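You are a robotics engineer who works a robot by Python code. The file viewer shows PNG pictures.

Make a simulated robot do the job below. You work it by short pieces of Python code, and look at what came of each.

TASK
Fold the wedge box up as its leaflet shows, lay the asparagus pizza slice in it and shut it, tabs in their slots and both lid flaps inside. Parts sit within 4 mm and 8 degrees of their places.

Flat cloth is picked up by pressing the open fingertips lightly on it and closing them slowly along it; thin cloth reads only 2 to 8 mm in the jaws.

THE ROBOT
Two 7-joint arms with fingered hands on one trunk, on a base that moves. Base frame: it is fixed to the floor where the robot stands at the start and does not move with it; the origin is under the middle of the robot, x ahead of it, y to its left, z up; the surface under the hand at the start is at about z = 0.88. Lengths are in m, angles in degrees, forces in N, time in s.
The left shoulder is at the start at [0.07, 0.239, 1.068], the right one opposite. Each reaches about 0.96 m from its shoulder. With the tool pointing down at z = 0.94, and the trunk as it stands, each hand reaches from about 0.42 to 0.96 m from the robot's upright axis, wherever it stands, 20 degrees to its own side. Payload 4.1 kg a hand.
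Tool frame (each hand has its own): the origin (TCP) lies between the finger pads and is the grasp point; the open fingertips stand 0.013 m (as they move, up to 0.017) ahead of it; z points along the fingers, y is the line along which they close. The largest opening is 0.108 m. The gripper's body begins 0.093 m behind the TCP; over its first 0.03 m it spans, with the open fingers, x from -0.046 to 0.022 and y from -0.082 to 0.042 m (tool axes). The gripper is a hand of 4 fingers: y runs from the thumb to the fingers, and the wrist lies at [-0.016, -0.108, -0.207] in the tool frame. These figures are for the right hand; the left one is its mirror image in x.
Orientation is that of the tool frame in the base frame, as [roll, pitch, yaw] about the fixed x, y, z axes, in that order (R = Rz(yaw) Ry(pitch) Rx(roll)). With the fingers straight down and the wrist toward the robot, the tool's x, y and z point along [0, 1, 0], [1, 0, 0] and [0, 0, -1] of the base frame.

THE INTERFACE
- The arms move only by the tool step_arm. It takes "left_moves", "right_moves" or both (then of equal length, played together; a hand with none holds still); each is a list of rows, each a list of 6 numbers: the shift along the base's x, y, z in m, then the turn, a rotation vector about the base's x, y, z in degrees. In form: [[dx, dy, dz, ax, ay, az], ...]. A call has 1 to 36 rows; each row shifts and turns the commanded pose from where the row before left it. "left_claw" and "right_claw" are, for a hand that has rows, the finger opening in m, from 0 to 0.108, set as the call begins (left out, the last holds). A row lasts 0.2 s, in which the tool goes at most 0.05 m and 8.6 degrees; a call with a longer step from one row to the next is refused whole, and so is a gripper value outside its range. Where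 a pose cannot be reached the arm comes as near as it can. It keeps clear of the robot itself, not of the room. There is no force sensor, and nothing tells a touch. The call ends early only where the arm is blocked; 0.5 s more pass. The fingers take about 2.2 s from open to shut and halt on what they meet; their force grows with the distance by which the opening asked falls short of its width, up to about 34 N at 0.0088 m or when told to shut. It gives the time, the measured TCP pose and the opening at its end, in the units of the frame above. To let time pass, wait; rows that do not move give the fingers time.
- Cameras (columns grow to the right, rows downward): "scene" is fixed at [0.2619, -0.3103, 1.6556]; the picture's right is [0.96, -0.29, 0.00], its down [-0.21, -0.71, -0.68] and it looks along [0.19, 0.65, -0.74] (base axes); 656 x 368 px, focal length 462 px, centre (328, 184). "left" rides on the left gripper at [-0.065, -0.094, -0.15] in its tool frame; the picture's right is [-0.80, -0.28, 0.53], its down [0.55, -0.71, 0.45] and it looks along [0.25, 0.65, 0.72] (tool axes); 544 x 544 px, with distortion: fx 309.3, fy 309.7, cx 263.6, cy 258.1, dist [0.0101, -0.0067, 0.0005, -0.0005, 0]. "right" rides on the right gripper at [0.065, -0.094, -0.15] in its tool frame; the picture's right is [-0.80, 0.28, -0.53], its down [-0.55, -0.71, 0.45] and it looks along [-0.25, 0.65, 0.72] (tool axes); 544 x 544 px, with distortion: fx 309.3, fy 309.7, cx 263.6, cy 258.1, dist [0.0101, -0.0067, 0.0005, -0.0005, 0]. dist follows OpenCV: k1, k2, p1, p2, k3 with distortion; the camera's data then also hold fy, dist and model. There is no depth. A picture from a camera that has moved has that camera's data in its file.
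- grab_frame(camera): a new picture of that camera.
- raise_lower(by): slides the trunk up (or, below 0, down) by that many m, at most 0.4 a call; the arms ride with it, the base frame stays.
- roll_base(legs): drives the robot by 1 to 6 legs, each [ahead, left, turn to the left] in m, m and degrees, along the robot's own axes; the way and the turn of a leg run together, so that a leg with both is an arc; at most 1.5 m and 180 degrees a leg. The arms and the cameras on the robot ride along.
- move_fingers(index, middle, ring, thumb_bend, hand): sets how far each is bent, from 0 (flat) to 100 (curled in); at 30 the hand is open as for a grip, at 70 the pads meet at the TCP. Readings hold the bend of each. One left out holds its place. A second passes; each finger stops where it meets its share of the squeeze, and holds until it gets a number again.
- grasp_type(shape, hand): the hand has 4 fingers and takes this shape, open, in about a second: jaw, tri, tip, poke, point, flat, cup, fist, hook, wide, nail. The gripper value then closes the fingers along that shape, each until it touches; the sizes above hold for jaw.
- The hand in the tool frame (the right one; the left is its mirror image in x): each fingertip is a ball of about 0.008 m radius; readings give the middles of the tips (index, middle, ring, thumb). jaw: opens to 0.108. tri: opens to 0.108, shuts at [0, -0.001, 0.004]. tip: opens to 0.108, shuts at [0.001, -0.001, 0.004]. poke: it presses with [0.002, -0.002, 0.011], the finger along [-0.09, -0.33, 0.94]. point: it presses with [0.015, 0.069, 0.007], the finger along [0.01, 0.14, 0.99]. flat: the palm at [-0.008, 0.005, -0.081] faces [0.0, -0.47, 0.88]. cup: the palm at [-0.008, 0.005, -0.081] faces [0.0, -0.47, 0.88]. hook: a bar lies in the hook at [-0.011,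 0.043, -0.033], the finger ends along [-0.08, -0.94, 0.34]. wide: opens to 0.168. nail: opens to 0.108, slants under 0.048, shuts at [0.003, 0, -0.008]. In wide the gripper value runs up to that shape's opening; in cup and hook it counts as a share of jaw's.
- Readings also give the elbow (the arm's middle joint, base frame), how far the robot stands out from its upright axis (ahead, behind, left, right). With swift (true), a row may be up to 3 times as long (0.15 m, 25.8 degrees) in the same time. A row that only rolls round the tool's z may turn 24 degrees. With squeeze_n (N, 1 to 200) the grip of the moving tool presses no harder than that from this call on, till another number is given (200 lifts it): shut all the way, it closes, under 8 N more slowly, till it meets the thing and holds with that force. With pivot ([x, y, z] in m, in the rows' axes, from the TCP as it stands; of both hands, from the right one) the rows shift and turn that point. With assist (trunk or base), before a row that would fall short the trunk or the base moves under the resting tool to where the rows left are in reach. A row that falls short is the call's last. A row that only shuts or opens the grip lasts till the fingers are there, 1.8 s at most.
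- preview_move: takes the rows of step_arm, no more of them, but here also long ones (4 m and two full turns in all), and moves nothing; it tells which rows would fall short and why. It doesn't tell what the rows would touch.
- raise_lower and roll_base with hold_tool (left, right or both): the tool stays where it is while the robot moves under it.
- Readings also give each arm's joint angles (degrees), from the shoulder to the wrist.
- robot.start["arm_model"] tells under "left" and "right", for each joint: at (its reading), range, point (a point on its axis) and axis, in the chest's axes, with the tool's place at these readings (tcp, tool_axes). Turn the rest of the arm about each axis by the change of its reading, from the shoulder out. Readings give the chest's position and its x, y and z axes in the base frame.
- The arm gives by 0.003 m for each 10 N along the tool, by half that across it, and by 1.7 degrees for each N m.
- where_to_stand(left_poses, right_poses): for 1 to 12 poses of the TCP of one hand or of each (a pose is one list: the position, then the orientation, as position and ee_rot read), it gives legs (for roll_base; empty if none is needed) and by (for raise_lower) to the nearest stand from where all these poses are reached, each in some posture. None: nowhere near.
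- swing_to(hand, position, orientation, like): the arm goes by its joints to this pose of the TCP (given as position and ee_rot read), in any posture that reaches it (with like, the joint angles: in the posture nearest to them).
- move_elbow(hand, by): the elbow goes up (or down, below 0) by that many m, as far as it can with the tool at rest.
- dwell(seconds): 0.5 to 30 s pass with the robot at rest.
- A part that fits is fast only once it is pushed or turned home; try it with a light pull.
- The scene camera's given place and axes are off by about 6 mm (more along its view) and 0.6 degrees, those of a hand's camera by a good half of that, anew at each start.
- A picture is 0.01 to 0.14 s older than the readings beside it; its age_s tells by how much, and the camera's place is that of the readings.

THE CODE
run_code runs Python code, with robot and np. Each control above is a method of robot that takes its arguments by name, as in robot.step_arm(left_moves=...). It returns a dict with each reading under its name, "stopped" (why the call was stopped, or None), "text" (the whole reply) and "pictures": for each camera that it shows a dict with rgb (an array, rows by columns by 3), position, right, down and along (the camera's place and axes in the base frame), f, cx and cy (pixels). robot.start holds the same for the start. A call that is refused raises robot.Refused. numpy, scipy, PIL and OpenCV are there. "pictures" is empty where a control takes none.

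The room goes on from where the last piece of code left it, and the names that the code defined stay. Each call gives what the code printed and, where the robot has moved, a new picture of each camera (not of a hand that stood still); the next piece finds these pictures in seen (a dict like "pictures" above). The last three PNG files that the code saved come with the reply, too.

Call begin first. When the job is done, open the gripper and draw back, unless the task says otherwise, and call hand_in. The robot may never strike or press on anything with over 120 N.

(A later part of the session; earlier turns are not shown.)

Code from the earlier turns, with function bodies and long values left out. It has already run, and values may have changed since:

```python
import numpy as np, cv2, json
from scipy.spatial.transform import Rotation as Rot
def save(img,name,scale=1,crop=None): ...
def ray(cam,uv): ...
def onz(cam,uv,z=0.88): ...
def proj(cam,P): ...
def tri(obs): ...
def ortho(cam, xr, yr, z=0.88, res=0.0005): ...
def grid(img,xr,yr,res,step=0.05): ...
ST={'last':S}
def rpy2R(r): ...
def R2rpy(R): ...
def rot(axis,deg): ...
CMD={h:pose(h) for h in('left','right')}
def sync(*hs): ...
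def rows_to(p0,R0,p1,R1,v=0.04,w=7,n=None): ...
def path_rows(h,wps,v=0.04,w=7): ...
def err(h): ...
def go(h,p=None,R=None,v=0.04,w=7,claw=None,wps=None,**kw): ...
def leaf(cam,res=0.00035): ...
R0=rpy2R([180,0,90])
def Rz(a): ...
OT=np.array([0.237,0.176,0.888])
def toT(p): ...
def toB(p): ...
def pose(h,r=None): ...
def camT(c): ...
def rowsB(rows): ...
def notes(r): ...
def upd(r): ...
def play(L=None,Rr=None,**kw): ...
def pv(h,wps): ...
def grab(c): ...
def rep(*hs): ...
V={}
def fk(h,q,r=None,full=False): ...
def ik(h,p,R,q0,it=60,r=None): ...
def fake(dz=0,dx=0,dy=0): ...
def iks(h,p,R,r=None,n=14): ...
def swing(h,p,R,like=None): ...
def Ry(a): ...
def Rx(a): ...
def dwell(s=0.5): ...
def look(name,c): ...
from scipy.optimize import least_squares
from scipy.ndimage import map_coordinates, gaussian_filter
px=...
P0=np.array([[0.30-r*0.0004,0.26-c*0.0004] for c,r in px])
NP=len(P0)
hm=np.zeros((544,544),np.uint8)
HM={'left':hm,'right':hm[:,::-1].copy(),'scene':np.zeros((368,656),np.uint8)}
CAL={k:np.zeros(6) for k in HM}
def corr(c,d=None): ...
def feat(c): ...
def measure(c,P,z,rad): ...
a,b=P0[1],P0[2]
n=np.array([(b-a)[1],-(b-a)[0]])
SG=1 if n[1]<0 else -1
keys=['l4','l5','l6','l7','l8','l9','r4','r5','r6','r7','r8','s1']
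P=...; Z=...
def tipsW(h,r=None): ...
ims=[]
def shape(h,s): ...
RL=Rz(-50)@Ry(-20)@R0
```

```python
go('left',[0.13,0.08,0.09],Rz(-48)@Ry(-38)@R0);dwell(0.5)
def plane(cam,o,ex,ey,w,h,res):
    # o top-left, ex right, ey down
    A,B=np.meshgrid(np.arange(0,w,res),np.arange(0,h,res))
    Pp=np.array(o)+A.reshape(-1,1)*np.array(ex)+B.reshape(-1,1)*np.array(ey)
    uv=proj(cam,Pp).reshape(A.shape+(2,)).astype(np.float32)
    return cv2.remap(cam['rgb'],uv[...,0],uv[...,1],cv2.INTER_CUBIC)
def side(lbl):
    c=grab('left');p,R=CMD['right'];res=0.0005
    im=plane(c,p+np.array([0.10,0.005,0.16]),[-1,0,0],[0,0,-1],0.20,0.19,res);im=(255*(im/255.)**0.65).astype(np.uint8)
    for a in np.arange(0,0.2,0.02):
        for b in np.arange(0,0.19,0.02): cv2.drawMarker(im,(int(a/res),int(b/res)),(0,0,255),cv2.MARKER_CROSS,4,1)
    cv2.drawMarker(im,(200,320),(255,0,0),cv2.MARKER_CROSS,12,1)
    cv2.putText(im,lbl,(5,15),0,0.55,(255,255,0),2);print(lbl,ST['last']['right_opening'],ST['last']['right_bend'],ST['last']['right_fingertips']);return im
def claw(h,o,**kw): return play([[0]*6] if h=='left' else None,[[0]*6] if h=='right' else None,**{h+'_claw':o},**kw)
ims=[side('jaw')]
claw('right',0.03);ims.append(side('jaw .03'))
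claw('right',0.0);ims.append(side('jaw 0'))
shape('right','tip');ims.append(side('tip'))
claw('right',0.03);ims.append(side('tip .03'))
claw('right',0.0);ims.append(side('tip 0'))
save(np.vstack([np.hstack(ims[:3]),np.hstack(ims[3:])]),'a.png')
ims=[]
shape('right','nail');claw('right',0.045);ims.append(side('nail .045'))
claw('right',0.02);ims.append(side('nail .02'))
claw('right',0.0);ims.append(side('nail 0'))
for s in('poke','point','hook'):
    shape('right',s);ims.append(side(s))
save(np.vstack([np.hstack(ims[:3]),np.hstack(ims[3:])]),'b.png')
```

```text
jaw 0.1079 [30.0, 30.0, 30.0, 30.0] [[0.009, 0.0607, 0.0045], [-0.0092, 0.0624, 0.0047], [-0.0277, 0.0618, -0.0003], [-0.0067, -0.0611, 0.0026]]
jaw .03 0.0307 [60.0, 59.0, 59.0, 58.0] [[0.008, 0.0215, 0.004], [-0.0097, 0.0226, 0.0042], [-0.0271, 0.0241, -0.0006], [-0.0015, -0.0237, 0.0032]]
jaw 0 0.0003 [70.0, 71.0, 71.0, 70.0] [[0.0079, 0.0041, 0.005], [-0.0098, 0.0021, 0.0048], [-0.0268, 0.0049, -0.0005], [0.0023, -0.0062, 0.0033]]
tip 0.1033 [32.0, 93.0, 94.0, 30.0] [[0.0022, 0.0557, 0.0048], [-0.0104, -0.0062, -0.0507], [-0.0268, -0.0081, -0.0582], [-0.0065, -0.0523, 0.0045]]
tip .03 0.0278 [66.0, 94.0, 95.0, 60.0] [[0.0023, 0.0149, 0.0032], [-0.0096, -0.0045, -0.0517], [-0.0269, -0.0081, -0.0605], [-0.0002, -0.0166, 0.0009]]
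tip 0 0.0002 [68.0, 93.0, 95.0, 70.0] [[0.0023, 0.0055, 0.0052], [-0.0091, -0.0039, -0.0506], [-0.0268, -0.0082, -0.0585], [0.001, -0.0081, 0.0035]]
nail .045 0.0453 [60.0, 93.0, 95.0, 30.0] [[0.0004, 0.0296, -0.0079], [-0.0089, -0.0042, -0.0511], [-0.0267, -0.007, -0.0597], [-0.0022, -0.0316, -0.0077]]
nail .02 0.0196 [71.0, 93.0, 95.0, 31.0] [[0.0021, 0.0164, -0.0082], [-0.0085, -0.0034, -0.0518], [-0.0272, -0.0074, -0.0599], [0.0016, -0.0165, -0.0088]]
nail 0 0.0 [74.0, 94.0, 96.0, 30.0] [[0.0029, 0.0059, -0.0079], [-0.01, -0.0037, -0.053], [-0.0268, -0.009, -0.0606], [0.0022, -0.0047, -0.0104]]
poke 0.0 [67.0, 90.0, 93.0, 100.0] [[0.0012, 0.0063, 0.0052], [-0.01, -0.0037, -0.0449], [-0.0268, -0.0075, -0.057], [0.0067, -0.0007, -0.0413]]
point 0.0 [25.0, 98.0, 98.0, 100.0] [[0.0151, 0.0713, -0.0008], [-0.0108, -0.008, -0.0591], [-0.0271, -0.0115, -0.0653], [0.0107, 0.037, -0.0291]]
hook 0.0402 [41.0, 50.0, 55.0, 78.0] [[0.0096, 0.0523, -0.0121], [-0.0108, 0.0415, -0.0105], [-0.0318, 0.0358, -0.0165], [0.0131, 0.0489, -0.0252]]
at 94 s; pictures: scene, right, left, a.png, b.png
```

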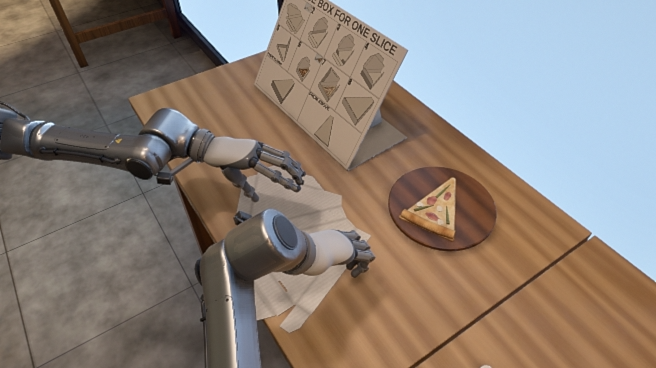

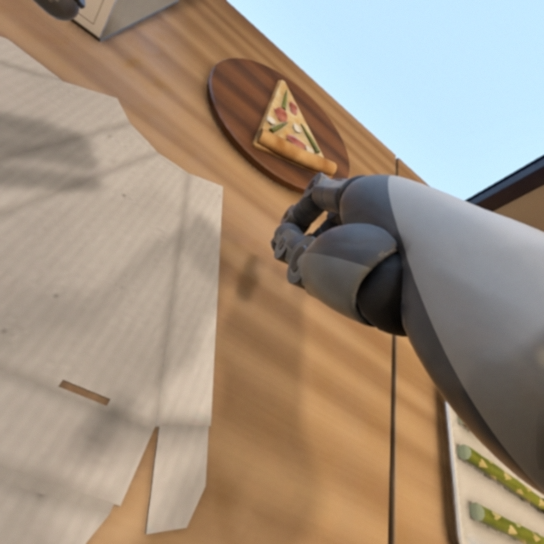

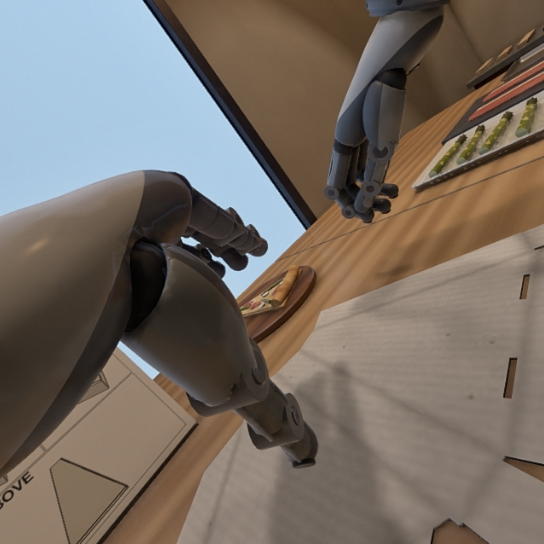

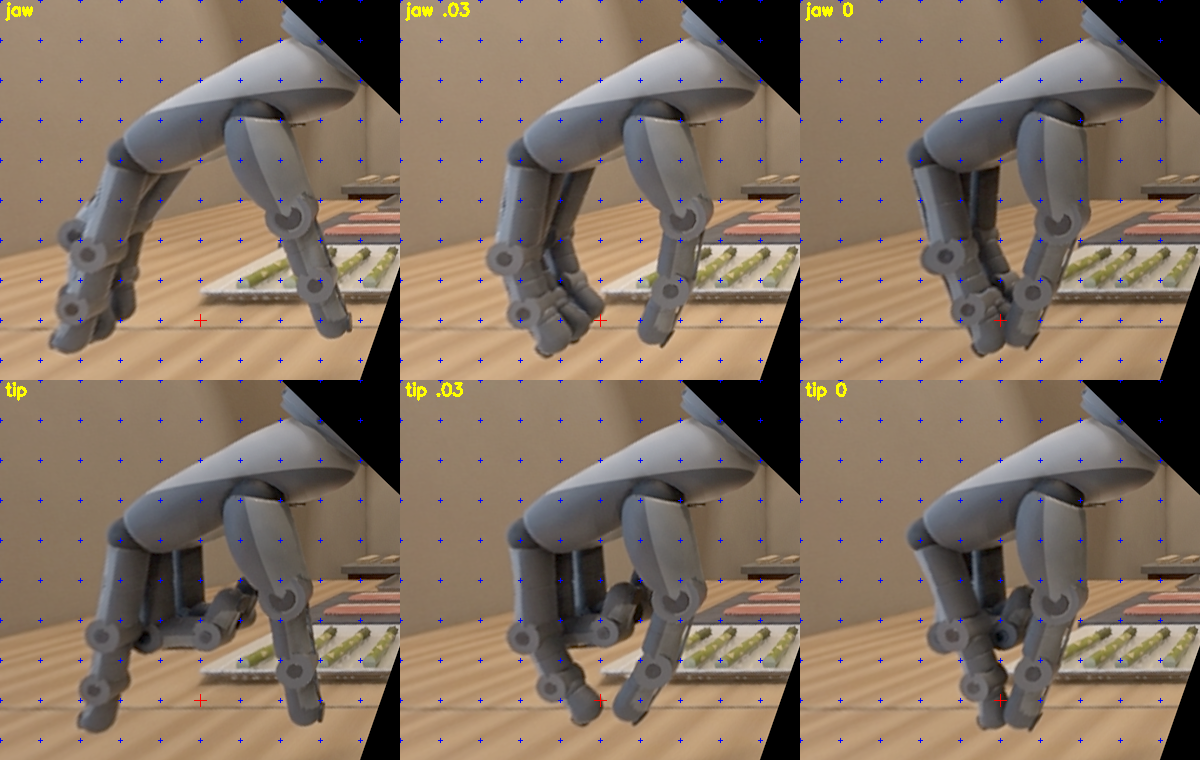

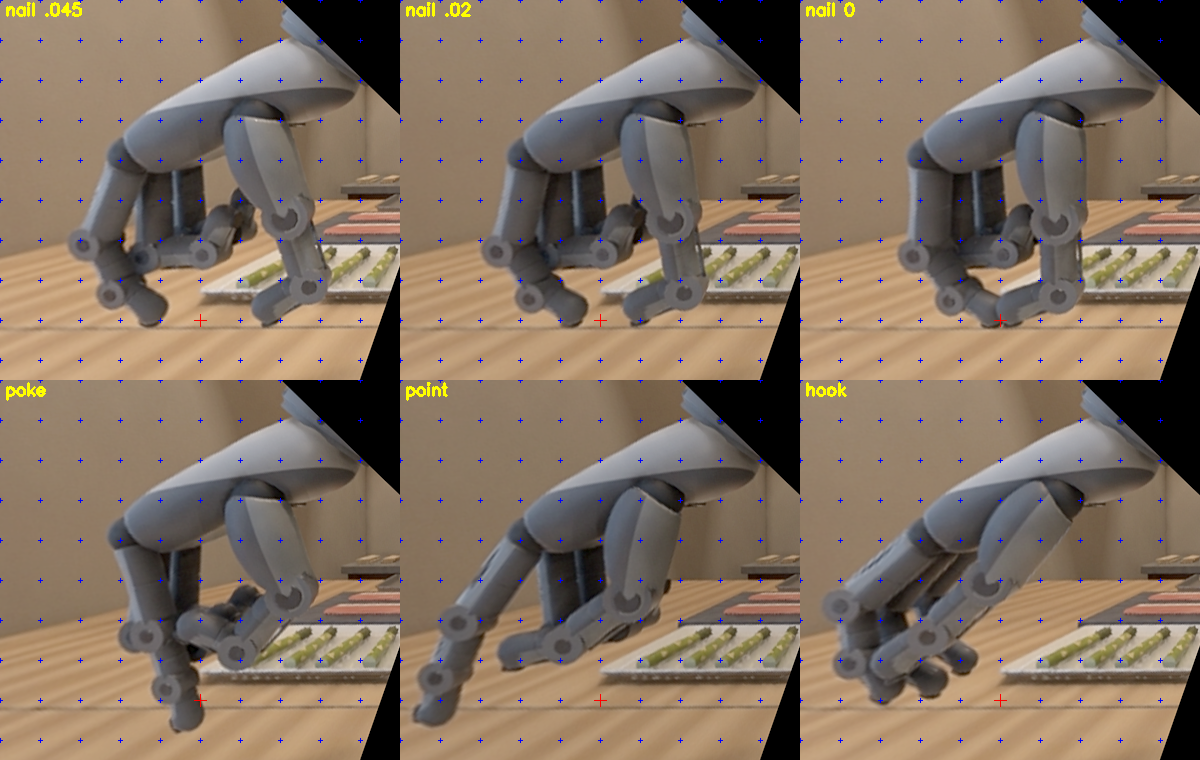

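```python
MOUNT={}
for h,ks in(('left',[k for k in V if k[0]=='l' and k not in('l1',)]),('right',[k for k in V if k[0]=='r' and k not in('r1',)])):
    ps=[];Rs=[]
    for k in ks:
        c=V[k];p,R=c['tool'];ps.append((c['position']-p)@R);Rs.append(R.T@np.stack([c['right'],c['down'],c['along']],1))
    U,_,Vt=np.linalg.svd(np.mean(Rs,0));MOUNT[h]=(np.mean(ps,0),U@Vt);print(h,MOUNT[h][0],MOUNT[h][1].T)
for h,s in(('left',-1),('right',1)):
    Ms=MOUNT['right'][1]+np.diag([-1,1,1])@MOUNT['left'][1]@np.diag([-1,1,1]) if h=='right' else MOUNT['left'][1]
    U,_,Vt=np.linalg.svd(Ms)
    if h=='right': MR=U@Vt
MOUNT={'right':(np.array([0.065,-0.094,-0.15]),MR),'left':(np.array([-0.065,-0.094,-0.15]),np.diag([-1,1,1])@MR@np.diag([-1,1,1]))}
def cpose(c):
    M=np.stack([c['right'],c['down'],c['along']],1);U,_,Vt=np.linalg.svd(M);R=U@Vt@MOUNT[c['name']][1].T
    return c['position']-R@MOUNT[c['name']][0],R
shape('right','poke')
go('left',[0.13,0.05,0.08],Rz(-48)@Ry(-15)@R0)
go('right',[0.12,-0.18,0.025],R0);dwell(0.5)
for z in np.arange(0.020,0.0049,-0.001):
    r=go('right',[0.12,-0.18,z]);c=camT(r['pictures']['right']);c['name']='right'
    p=pose('right')[0];pc=cpose(c)[0];print(round(z*1000,1),np.round(p*1000,1),np.round(pc*1000,1),r['right_fingertips'][0],r['right_bend'][0])
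    if pc[2]-z>0.003: break
V['t1']=grab('left')
go('right',[0.12,-0.18,0.04])
```

```text
left [-0.0652 -0.0935 -0.1503] [[-0.7977 -0.283   0.5325]
 [ 0.5492 -0.7057  0.4476]
 [ 0.2491  0.6495  0.7184]]
right [ 0.0659 -0.0939 -0.1496] [[-0.7978  0.2834 -0.5321]
 [-0.5493 -0.7056  0.4477]
 [-0.2486  0.6495  0.7186]]
Traceback (most recent call last):
  File "code21", line 20, in <module>
    r=go('right',[0.12,-0.18,z]);c=camT(r['pictures']['right']);c['name']='right'
                                        ~~~~~~~~~~~~~^^^^^^^^^
KeyError: 'right'
at 99 s; pictures: scene, right, left
```

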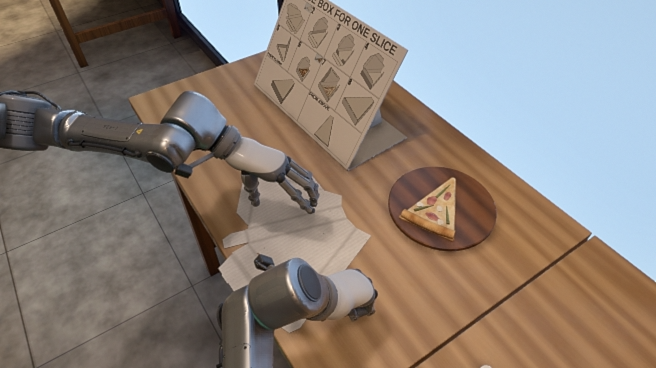

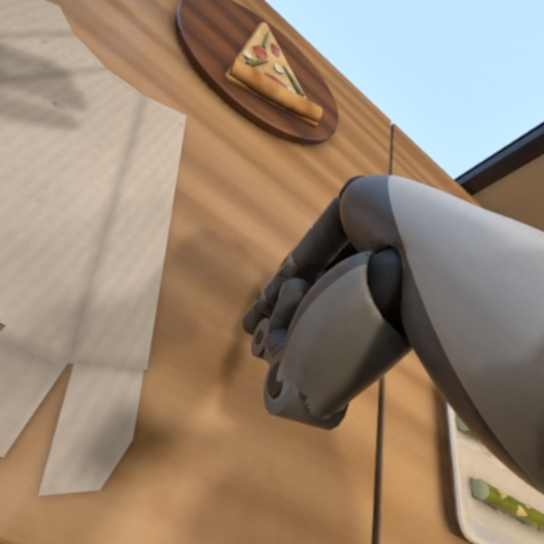

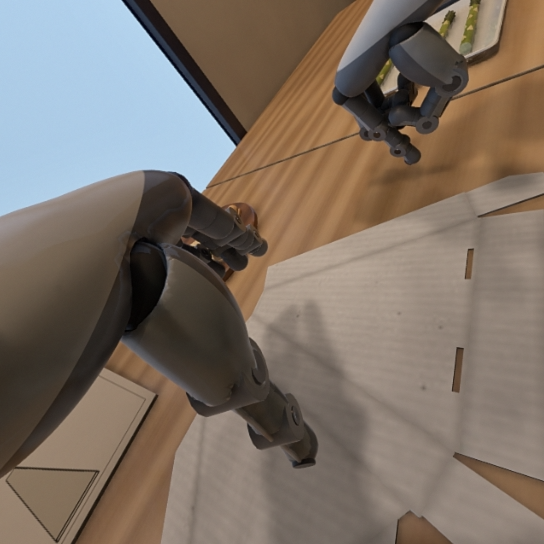

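```python
for z in np.arange(0.019,0.0019,-0.001):
    r=go('right',[0.12,-0.18,z]);c=grab('right')
    p=pose('right')[0];pc=cpose(c)[0];print(round(z*1000,1),np.round(p*1000,1),np.round(pc*1000,1),r['right_fingertips'][0],r['right_bend'][0])
    if pc[2]-z>0.003: break
V['t1']=grab('left')
go('right',[0.12,-0.18,0.04])
save(V['t1']['rgb'],'a.png',4,(330,80,500,220))
```

```text
19.0 [ 119.3 -180.2   18.1] [ 119.2 -179.1   18.9] [0.0023, 0.0008, 0.0027] 71.0
18.0 [ 119.9 -179.2   16.6] [ 119.4 -180.2   16.7] [0.0023, 0.0008, 0.0027] 71.0
17.0 [ 120.7 -179.9   16.9] [ 119.4 -179.1   16.4] [0.0023, 0.0008, 0.0027] 71.0
16.0 [ 119.5 -181.5   15.6] [ 118.7 -181.1   16.1] [0.0023, 0.0008, 0.0027] 71.0
15.0 [ 119.6 -181.6   15.6] [ 118.8 -181.2   16.2] [0.0023, 0.0008, 0.0027] 71.0
14.0 [ 120.3 -180.7   14.3] [ 119.2 -179.4   13.2] [0.0023, 0.0008, 0.0027] 71.0
13.0 [ 120.5 -180.1   13.1] [ 119.4 -180.5   13.2] [0.0023, 0.0008, 0.0027] 71.0
12.0 [ 121.2 -181.4   11.9] [ 120.  -181.    10.9] [0.0023, 0.0008, 0.0027] 71.0
11.0 [ 120.8 -181.4   10.3] [ 120.8 -181.4   10.4] [0.0023, 0.0008, 0.0027] 71.0
10.0 [ 121.1 -181.1    9.9] [ 121.2 -180.4    9.8] [0.0023, 0.0008, 0.0027] 71.0
9.0 [ 120.9 -182.3    8.4] [ 121.2 -180.9    8.3] [0.0023, 0.0008, 0.0027] 71.0
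8.0 [ 120.1 -181.     7. ] [ 121.3 -179.8    7.5] [0.0023, 0.0008, 0.0027] 71.0
7.0 [ 120.9 -180.4    6.8] [ 120.2 -179.8    6.4] [0.0023, 0.0008, 0.0027] 71.0
6.0 [ 121.  -180.3    6.8] [ 120.2 -179.7    6.4] [0.0023, 0.0008, 0.0027] 71.0
5.0 [ 119.8 -181.1    3.7] [ 119.8 -180.4    4. ] [0.0023, 0.0008, 0.0027] 71.0
4.0 [ 120.4 -180.5    4.7] [ 120.8 -180.7    4.8] [0.0023, 0.0008, 0.0027] 71.0
3.0 [ 120.3 -180.5    4.6] [ 120.6 -180.8    4.7] [0.0023, 0.0008, 0.0027] 71.0
2.0 [ 120.2 -180.6    4.6] [ 120.7 -180.8    4.7] [0.0023, 0.0008, 0.0027] 71.0
at 108 s; pictures: scene, right, a.png
```

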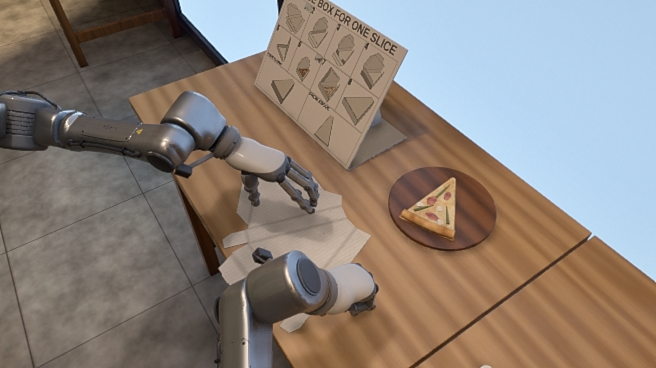

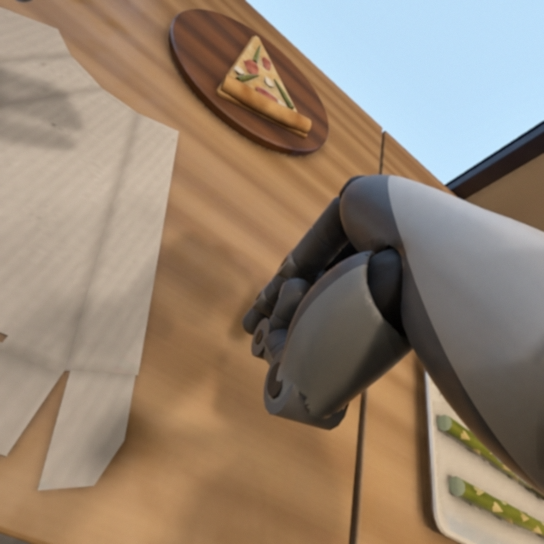

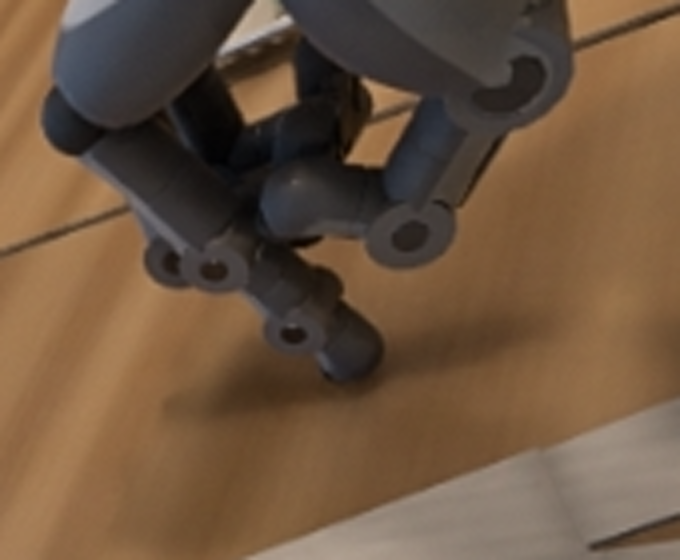

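```python
keys=['l3','l4','l5','l6','l7','l8','l9','r3','r4','r5','r6','r7','r8','s1','t1']
def mountcam(h):
    c={k:V['l4'][k] for k in('f','fy','cx','cy','dist')};c['name']=h;c['position']=MOUNT[h][0];c['right'],c['down'],c['along']=MOUNT[h][1].T;return c
tipobs={'left':([[0.0104,0.0621,0.0049],[-0.0087,0.0611,0.004]],[(190,283),(276,230)]),'right':([[-0.0092,0.0624,0.0047],[0.009,0.0607,0.0045],[-0.0277,0.0618,-0.0003]],[(407,287),(327,235),(495,322)])}
DV={k:np.zeros(6) for k in keys}
def corr2(c,d): 
    c=corr(c,d);return c
for it,rad in enumerate([0.004,0.003]):
    M={}
    for k in keys:
        c0=corr(V[k],DV[k]);M[k]=measure(c0,P,Z,rad*(1.6 if k[0]=='s' else 1))
    MI={k:(np.array([m[0] for m in M[k]]),np.array([m[1] for m in M[k]])) for k in keys}
    def unpack(x): return x[:2*NP].reshape(-1,2),x[2*NP],dict(zip(('left','right','scene'),x[2*NP+1:2*NP+19].reshape(3,6))),dict(zip(keys,x[2*NP+19:].reshape(-1,6)))
    def res(x,ret=False):
        Pp,z,cal,dv=unpack(x);o=[]
        for k in keys:
            cc=corr(V[k],cal[V[k]['name']]+dv[k]);I,uv=MI[k];W=onz(cc,uv,z)[:,:2]
            a,b=Pp[I],Pp[(I+1)%NP];t=(b-a)/np.linalg.norm(b-a,axis=1)[:,None]
            o.append(((W-a)[:,0]*t[:,1]-(W-a)[:,1]*t[:,0])/(0.001 if k[0]=='s' else 0.0006))
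        if ret: return o
        o.append((Pp-P1).ravel()/0.01);o.append([(z+0.0045)/0.001])
        for nme,s in(('left',0.6),('right',0.6),('scene',1.2)): o.append(cal[nme]/np.r_[[0.004*s]*3,[0.007*s]*3])
        for k in keys: o.append(dv[k]/np.r_[[0.0006]*3,[0.0025]*3]*(10 if k[0]=='s' else 1))
        for h in tipobs: o.append((proj(corr(mountcam(h),cal[h]),tipobs[h][0])-((np.array(tipobs[h][1])+760.5)/4-0.5)).ravel()/1.5)
        return np.concatenate(o)
    P1=P0*1.02+[0.004,0]
    x0=np.r_[P.ravel(),Z,CAL['left'],CAL['right'],CAL['scene'],np.concatenate([DV[k] for k in keys])]
    sol=least_squares(res,x0,loss='soft_l1',f_scale=2,x_scale=0.001,max_nfev=15);x=sol.x
    P,Z,cal,DV=unpack(x);CAL.update(cal)
    print(it,Z,[ (k,len(o),round(float(np.median(np.abs(o))),2)) for k,o in zip(keys,res(x,True))])
for k in CAL: print(k,CAL[k][:3]*1000,np.degrees(CAL[k][3:]))
for k in keys: print(k,np.round(DV[k][:3]*1000,1),np.round(np.degrees(DV[k][3:]),2))
print(res(x)[-10:]*1.5)
print(np.round(P*1000,1).tolist())
```

```text
0 -0.00449094290938374 [('l3', 95, 0.21), ('l4', 69, 0.12), ('l5', 84, 0.21), ('l6', 66, 0.19), ('l7', 81, 0.15), ('l8', 72, 0.17), ('l9', 90, 0.22), ('r3', 72, 0.19), ('r4', 86, 0.22), ('r5', 93, 0.17), ('r6', 82, 0.21), ('r7', 74, 0.18), ('r8', 88, 0.17), ('s1', 131, 0.17), ('t1', 57, 0.21)]
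1 -0.004558426484023627 [('l3', 96, 0.19), ('l4', 72, 0.11), ('l5', 87, 0.16), ('l6', 66, 0.18), ('l7', 83, 0.13), ('l8', 72, 0.15), ('l9', 90, 0.2), ('r3', 71, 0.15), ('r4', 88, 0.2), ('r5', 95, 0.18), ('r6', 85, 0.2), ('r7', 75, 0.14), ('r8', 88, 0.15), ('s1', 130, 0.16), ('t1', 57, 0.19)]
left [-3.1088  0.5103  2.9224] [ 0.3271 -0.0093  0.0814]
right [ 1.7004 -3.1373  2.4744] [-0.262  -0.1321 -0.062 ]
scene [ 4.1684 -0.6671 -1.2428] [-0.2338  0.3206  0.4842]
l3 [-0.5  0.4 -0.4] [ 0.01 -0.09  0.08]
l4 [-0.3 -0.2 -0.2] [ 0.1  -0.06  0.01]
l5 [-0.3  0.1  0.3] [-0.01 -0.03  0.04]
l6 [ 0.3 -0.2  0.9] [-0.01  0.06 -0.02]
l7 [-0.3  0.2 -0.7] [ 0.05 -0.11 -0.05]
l8 [0.2 0.  0.4] [-0.01  0.14 -0.05]
l9 [ 0.2  0.3 -0.1] [-0.07 -0.02  0.07]
r3 [0.1 0.2 0.2] [-0.06 -0.   -0.05]
r4 [-0.  -0.5 -0.4] [ 0.03 -0.07 -0.  ]
r5 [ 0.  -0.6 -0. ] [0.05 0.08 0.04]
r6 [-0.5 -0.5 -0.6] [-0.03 -0.1  -0.06]
r7 [0.2 0.7 1. ] [0.02 0.08 0.07]
r8 [0.6 0.4 0.1] [-0.07  0.01 -0.03]
s1 [ 0. -0. -0.] [-0.  0.  0.]
t1 [ 0.3 -0.3 -0. ] [-0.03  0.06 -0.05]
[ 1.082  -0.3534 -0.2121 -1.3086 -0.7759 -0.9057 -0.7469 -0.1764  0.4136  1.6367]
[[259.1, -24.6], [273.1, -58.4], [89.8, -131.1], [44.6, -147.0], [25.3, -144.4], [16.9, -123.3], [63.4, -104.8], [62.7, -100.5], [24.3, -105.2], [22.1, -102.3], [-15.7, -90.3], [-21.8, 46.3], [14.7, 62.7], [15.1, 65.1], [53.9, 66.8], [53.8, 69.3], [7.5, 82.7], [13.9, 104.6], [34.4, 109.1], [61.2, 101.2], [74.7, 102.3], [69.6, 152.6], [124.5, 229.7], [140.1, 231.9], [159.5, 228.5], [164.8, 236.2], [169.4, 229.8], [188.7, 234.7], [204.8, 232.3], [263.7, 149.8], [261.3, 99.9], [285.3, 65.2], [268.1, 41.8], [257.8, 7.0]]
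at 108 s; pictures: none, as the robot has not moved
```

```python
dz=0.0063;OT[2]-=dz
for k in V:
    V[k]['position']=V[k]['position']+[0,0,dz]
    if 'tool' in V[k]: V[k]['tool']=(V[k]['tool'][0]+[0,0,dz],V[k]['tool'][1])
for h in CMD: CMD[h]=(CMD[h][0]+[0,0,dz],CMD[h][1])
ZB=Z+dz;print(ZB)
# box frame: origin mid rear crease, x to the nose
d1=P[1]-P[2];d2=P[10]-P[11];ang=np.degrees(np.arctan2(d2[1],d2[0]))+90;print(ang)
ex=np.array([np.cos(np.radians(ang)),np.sin(np.radians(ang)),0]);ey=np.array([-ex[1],ex[0],0])
O=np.r_[(P[6]+P[15])/2,ZB]
res_=0.0003;acc=0;wt=0
for k in keys:
    if k in('s1','l9','r3'): continue
    c=corr(V[k],CAL[V[k]['name']]+DV[k]);o=O+0.24*ex+0.27*ey
    im=plane(c,o,-ey,-ex,0.42,0.33,res_).astype(float)
    c2=dict(c);c2['rgb']=cv2.erode((1-HM[c['name']]).astype(np.uint8)*255,np.ones((5,5),np.uint8),borderValue=0)
    w=(plane(c2,o,-ey,-ex,0.42,0.33,res_)>250)*(1.0 if k[0]!='r' else 0.4);w=cv2.GaussianBlur(cv2.erode(w,np.ones((15,15))),(0,0),3)
    acc=acc+im*w[...,None];wt=wt+w
im=acc/np.maximum(wt,1e-6)[...,None];im=np.clip((im-60)*1.8,0,255).astype(np.uint8);BL=im.copy()
for a in np.arange(-0.08,0.24,0.02):
    for b in np.arange(-0.14,0.27,0.02): cv2.drawMarker(im,(int(round((0.27-b)/res_)),int(round((0.24-a)/res_))),(0,0,255) if abs(a*b)>1e-9 else (255,0,0),cv2.MARKER_CROSS,5,1)
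save(im,'a.png')
print(np.round(np.c_[(np.c_[P,np.full(NP,ZB)]-O)@ex,(np.c_[P,np.full(NP,ZB)]-O)@ey]*1000,1).tolist(),O)
```

```text
0.0017415735159763733
2.589745849048896
[[200.0, -15.9], [212.4, -50.2], [26.1, -114.7], [-19.8, -128.4], [-39.0, -124.9], [-46.5, -103.5], [0.9, -87.2], [0.4, -82.9], [-38.2, -85.8], [-40.3, -82.8], [-77.5, -69.1], [-77.5, 67.6], [-40.3, 82.4], [-39.7, 84.7], [-0.9, 84.7], [-0.9, 87.2], [-46.6, 102.7], [-39.1, 124.3], [-18.4, 127.8], [8.0, 118.8], [21.5, 119.3], [18.6, 169.7], [77.0, 244.3], [92.7, 245.8], [111.9, 241.4], [117.5, 249.0], [121.9, 242.3], [141.4, 246.3], [157.4, 243.2], [212.4, 158.2], [207.8, 108.4], [230.2, 72.6], [211.9, 50.0], [200.1, 15.8]] [ 0.0586 -0.0178  0.0017]
at 108 s; pictures: a.png
```

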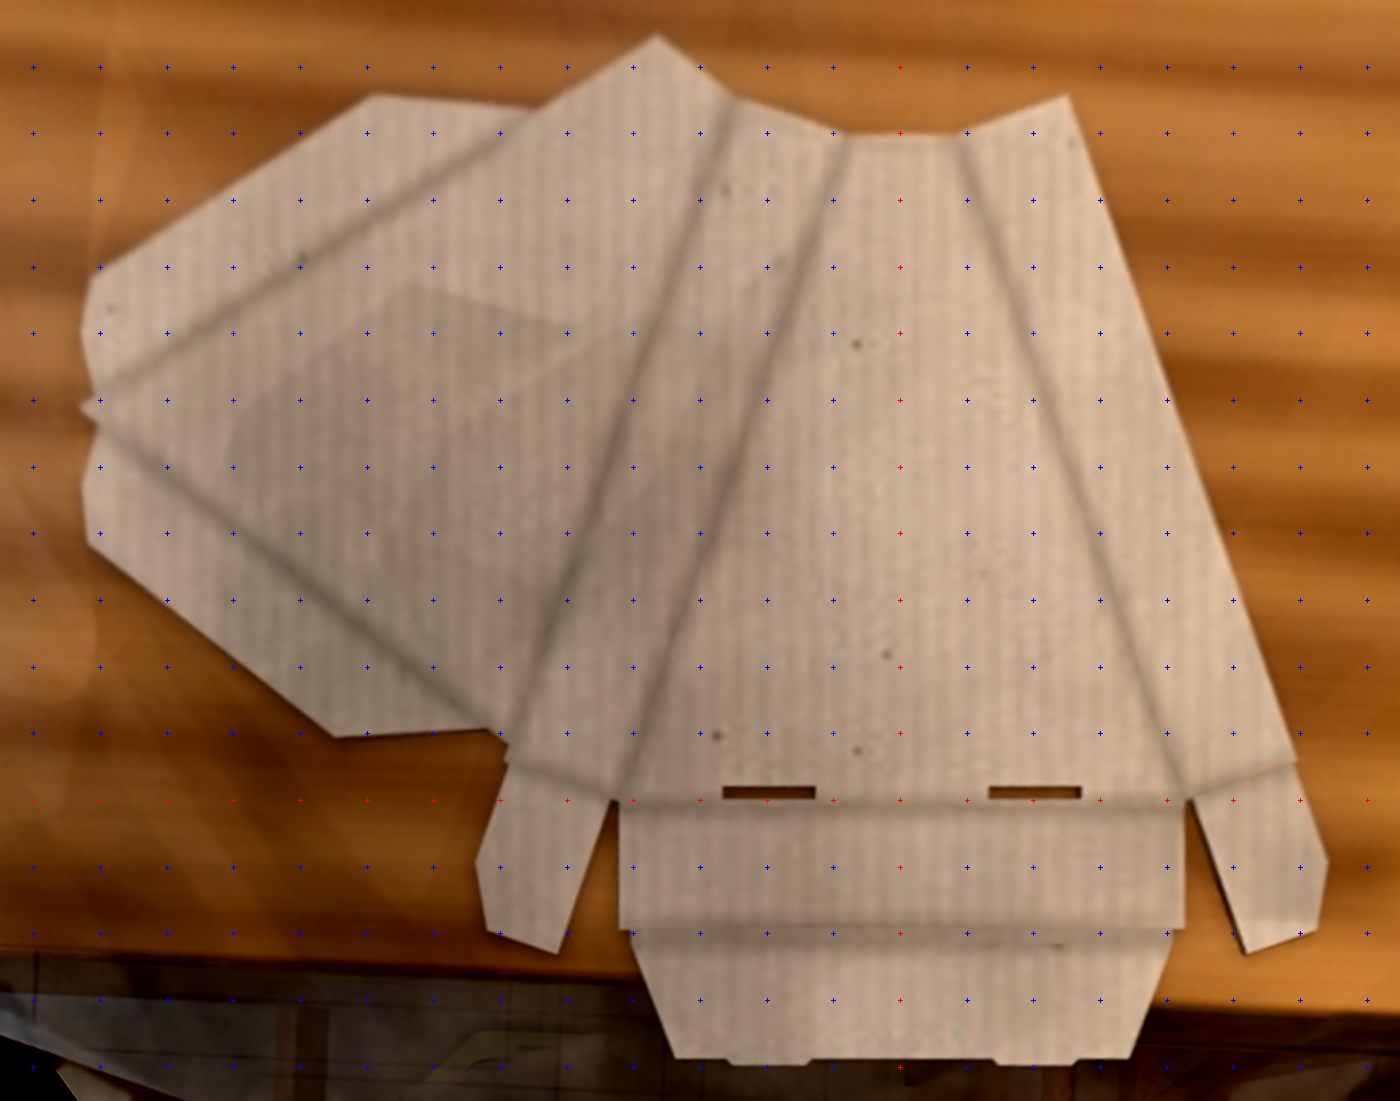

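```python
import time
def q2(c,r): return np.array([(240-0.3*r+1.8)/1000,(270-0.3*c+0.6)/1000,0])
def QQ(*a): return np.array([q2(*x) for x in a])
# name: parent, hinge (a,b) such that +angle about (b-a) folds upward, polygon
PAN={'base':(None,None,QQ((618,806),(1186,806),(957,133),(847,133))),
'wr':('base',QQ((957,133),(1186,803)),QQ((1186,803),(1297,761),(1068,95),(957,133))),
'er':('wr',QQ((1297,765),(1186,803)),QQ((1192,801),(1246,954),(1317,929),(1328,862),(1294,766))),
'wl':('base',QQ((618,803),(847,133)),QQ((618,803),(847,133),(735,95),(507,762))),
'el':('wl',QQ((618,803),(507,765)),QQ((612,801),(510,766),(476,862),(487,930),(558,954))),
'lid':('wl',QQ((507,762),(735,95)),QQ((511,747),(735,95),(657,35),(79,407))),
'fs':('lid',QQ((96,398),(538,108)),QQ((96,398),(538,108),(374,95),(92,275),(80,331))),
'fr':('lid',QQ((488,728),(98,424)),QQ((98,424),(82,488),(88,544),(335,737),(488,728))),
'ro':('base',QQ((1186,806),(618,806)),QQ((619,806),(619,928),(1185,928),(1185,806))),
'rs':('ro',QQ((1186,928),(618,928)),QQ((630,928),(632,945),(1172,945),(1174,928))),
'ri':('rs',QQ((1186,945),(618,945)),QQ((632,945),(676,1058),(726,1058),(733,1065),(805,1065),(812,1058),(993,1058),(1000,1065),(1072,1065),(1079,1058),(1130,1058),(1172,945)))}
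SLOT=[QQ((723,786),(815,786),(815,799),(723,799)),QQ((989,786),(1082,786),(1082,799),(989,799))]
for k,(par,hg,pg) in PAN.items():
    if par:
        a=hg[1]-hg[0]
        if np.cross(a,pg.mean(0)-hg[0])[2]<0: PAN[k]=(par,hg[::-1].copy(),pg)
B={'x':0,'y':0,'z':0.001,'yaw':ang,'pitch':0,'roll':0};B.update({k:0 for k in PAN if k!='base'})
o_=O-0.0018*ex-0.0006*ey;B['x'],B['y']=o_[0],o_[1]
def frames(B):
    F={}
    for k,(par,hg,pg) in PAN.items():
        if par is None: F[k]=(Rz(B['yaw'])@Ry(B['pitch'])@Rx(B['roll']),np.array([B['x'],B['y'],B['z']]))
        else:
            R,t=F[par];Q=rot(hg[1]-hg[0],B[k]);F[k]=(R@Q,R@(hg[0]-Q@hg[0])+t)
    return F
def polys(B):
    F=frames(B);return {k:PAN[k][2]@F[k][0].T+F[k][1] for k in PAN}
def bw(x,y,z=0,Bx=None):
    b=Bx or B;return Rz(b['yaw'])@np.array([x,y,z])/1000+[b['x'],b['y'],0]
def wb(p,Bx=None):
    b=Bx or B;return np.round((np.array(p)-[b['x'],b['y'],0])@Rz(b['yaw'])*1000,1)
def G(c): return corr(grab(c))
def over(c,Bx=None,s=2,crop=None,pts=None,gam=0.8,lines=True):
    Bx=Bx or B;im=cv2.resize((255*(c['rgb']/255.)**gam).astype(np.uint8),None,fx=s,fy=s,interpolation=cv2.INTER_CUBIC)
    F=frames(Bx);pl=list(polys(Bx).items())+[('slot',x@F['base'][0].T+F['base'][1]) for x in SLOT]
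    if lines:
      for k,pg in pl:
        for i in range(len(pg)):
            L=np.linspace(pg[i],pg[(i+1)%len(pg)],6)
            if ((L-c['position'])@c['along']).min()<0.03: continue
            uv=(proj(c,L)+0.5)*s-0.5
            if np.abs(uv).max()>5000: continue
            cv2.polylines(im,[np.round(uv*16).astype(np.int32)],False,(0,255,0) if k in('base','lid','ri','er','el') else (0,200,255),1,cv2.LINE_AA,4)
    if pts is not None:
        for t in pts:
            u=(proj(c,t)[0]+0.5)*s-0.5;cv2.circle(im,tuple(int(v) for v in u),int(s*c['f']*0.008/np.linalg.norm(t-c['position'])),(255,0,0),1)
    if crop: im=im[crop[1]*s:crop[3]*s,crop[0]*s:crop[2]*s]
    return im
SC=(170,110,430,368)
go('right',[0.02,-0.28,0.10],Rz(20)@R0)
shape('left','tip');claw('left',0.065);dwell(0.5);print(ST['last']['left_fingertips'])
RH=Rz(B['yaw']+3)@R0
print(pv('left',[(bw(95,-6,50),RH),(bw(95,-6,12),RH),(bw(95-105,-6,12),Rz(3)@R0)]))
go('left',bw(95,-6,45),RH);rep()
save(over(G('left')),'a.png');save(over(G('scene'),s=3,crop=SC),'b.png')
```

```text
[[-0.0003, 0.0399, 0.0048], [0.0087, -0.0039, -0.051], [0.0267, -0.007, -0.0603], [0.0035, -0.0403, 0.003]]
every row is in reach
left [151.1 -22.1  44.4] [-179.8    0.    95.7] open 0.067 err [-0.9 -1.9 -0.6] [-0.   0.2  0.1] q [37.1, 8.2, -49.1, 84.2, 0.5, -82.8, 63.9]
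right [  18.5 -278.8   98.8] [179.8   0.1 110. ] open 0.0 err [-1.5  1.2 -1.2] [-0.  -0.2  0. ] q [22.7, 64.4, -50.9, 128.3, 26.8, -58.5, 51.7]
at 116 s; pictures: scene, right, left, a.png, b.png
```

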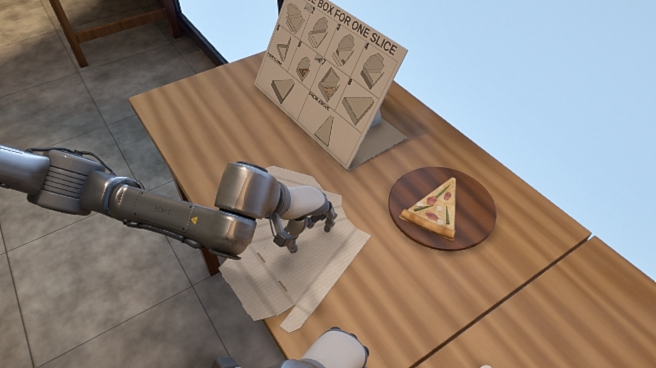

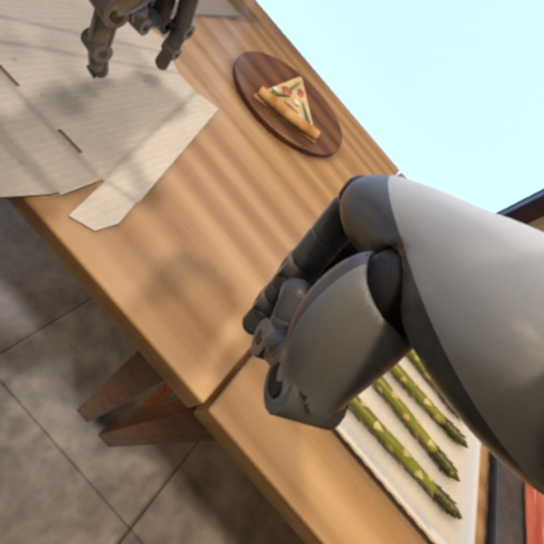

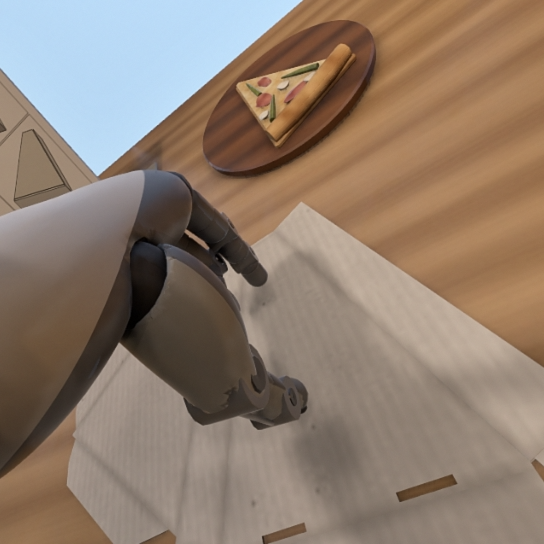

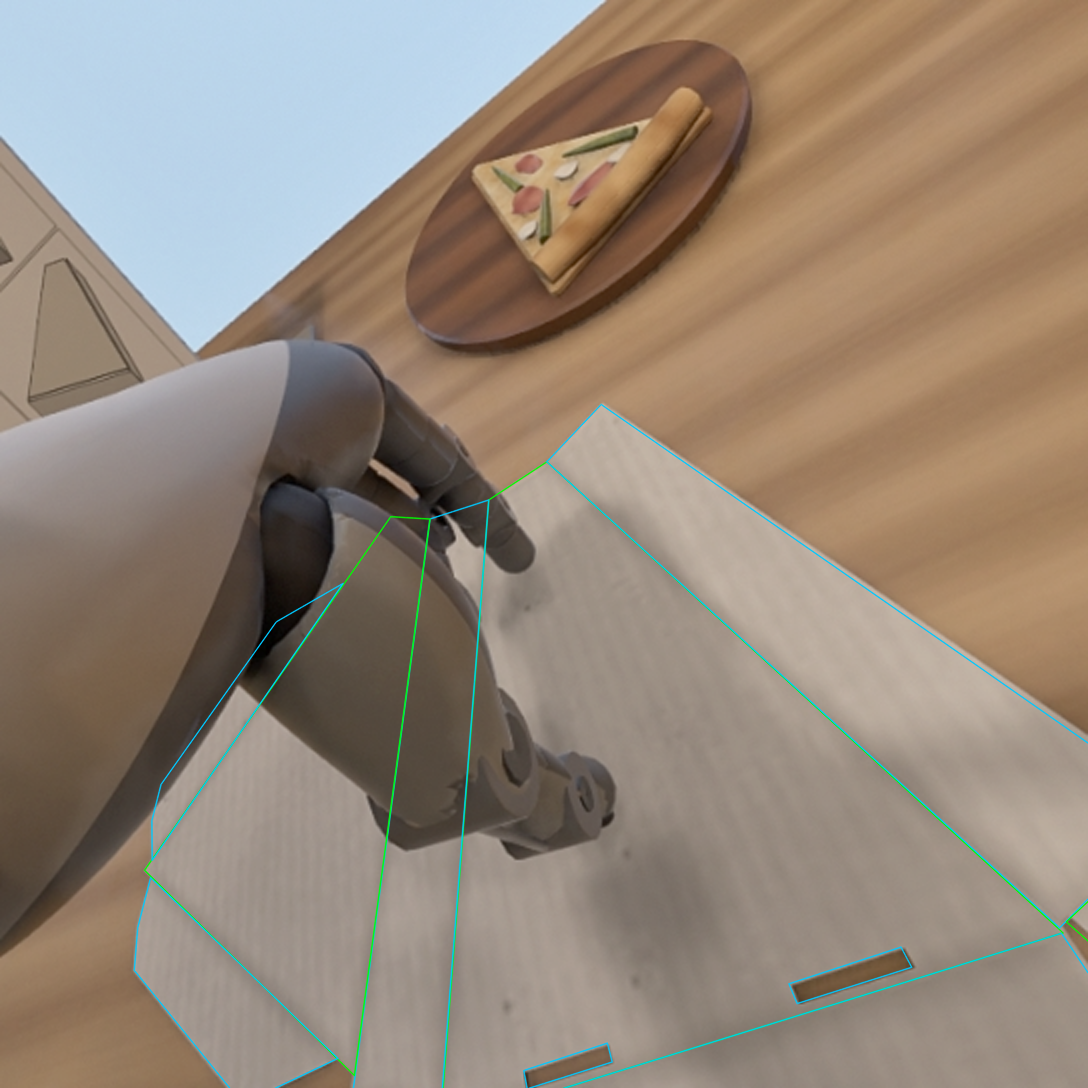

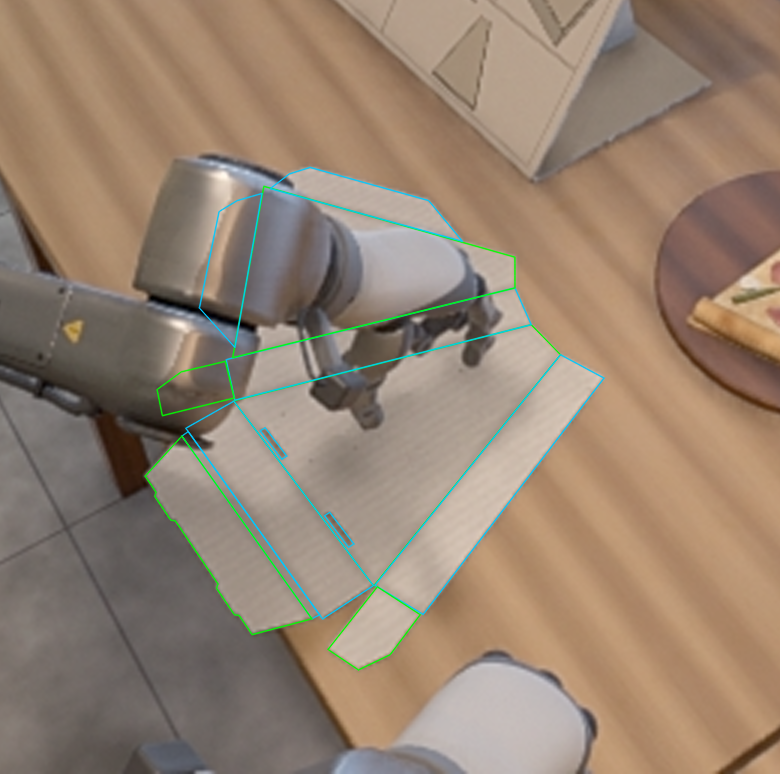

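```python
RH=Rz(B['yaw']+3)@Ry(-1.3)@R0
go('left',bw(95,-6,20),RH)
for z in (17,15,14,13,12,11,10):
    r=go('left',bw(95,-6,z));pc=cpose(grab('left'))[0]
    print(z,wb(pose('left')[0]),wb(pc),r['left_fingertips'][0],r['left_fingertips'][3])
    if (pc[2]+pose('left')[0][2])/2-z/1000>0.0025: break
```

```text
17 [95.3 -5.5 16.2] [95.2 -6.7 17.6] [-0.0003, 0.0399, 0.0048] [0.0035, -0.0403, 0.003]
15 [96.9 -7.2 13.3] [97. -7. 15.] [-0.0003, 0.0399, 0.0048] [0.0035, -0.0403, 0.003]
14 [97.  -7.5 14.7] [97.1 -6.  14.6] [-0.0003, 0.0399, 0.0048] [0.0035, -0.0403, 0.003]
13 [97.2 -7.3 14.6] [97.3 -5.9 14.3] [-0.0003, 0.0399, 0.0048] [0.0041, -0.0411, 0.0034]
12 [96.7 -7.4 14.4] [97.5 -5.7 14. ] [-0.0003, 0.0399, 0.0048] [0.004, -0.041, 0.0029]
11 [97.2 -7.5 14.2] [96.2 -6.  13.6] [-0.0003, 0.0399, 0.0048] [0.0038, -0.0412, 0.0034]
at 119 s; pictures: scene, left
```

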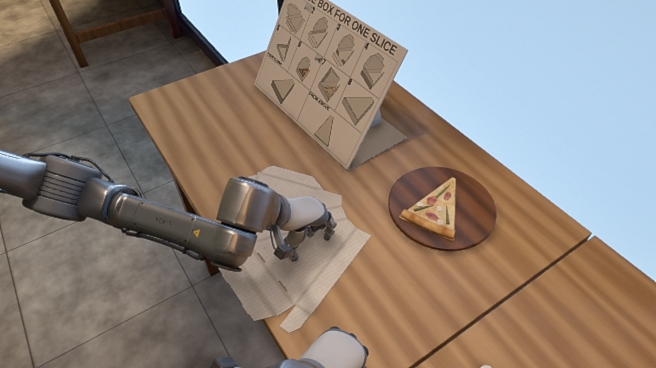

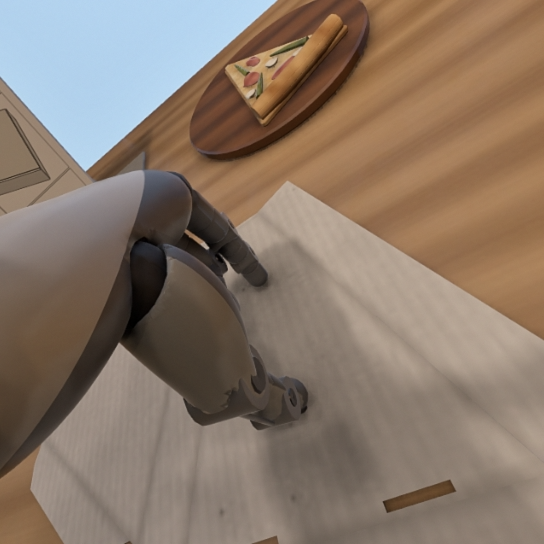

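```python
RH=Rz(B['yaw']+3)@Ry(0)@R0
r=go('left',bw(96,-6,12.5),RH);print(r['left_fingertips'],wb(pose('left')[0]))
p0=CMD['left'][0].copy()
r=go('left',p0+[-0.03,0,0],v=0.006);print(r['left_fingertips']);rep('left')
B['x']-=0.03
save(over(G('left')),'a.png')
```

```text
[[-0.0003, 0.0394, 0.0047], [0.0087, -0.0039, -0.051], [0.0267, -0.007, -0.0603], [0.0038, -0.0412, 0.0034]] [96.  -6.1 12.9]
[[-0.0004, 0.0263, 0.0046], [0.0083, -0.0045, -0.055], [0.027, -0.0077, -0.0612], [0.002, -0.0276, 0.0031]]
left [124.4 -20.1  11.6] [180.    0.2  95.5] open 0.0409 err [ 1.4  0.  -0.9] [-0.2 -0.  -0.1] q [32.7, 8.8, -51.5, 85.6, -2.4, -80.8, 65.8]
at 122 s; pictures: scene, left, a.png
```

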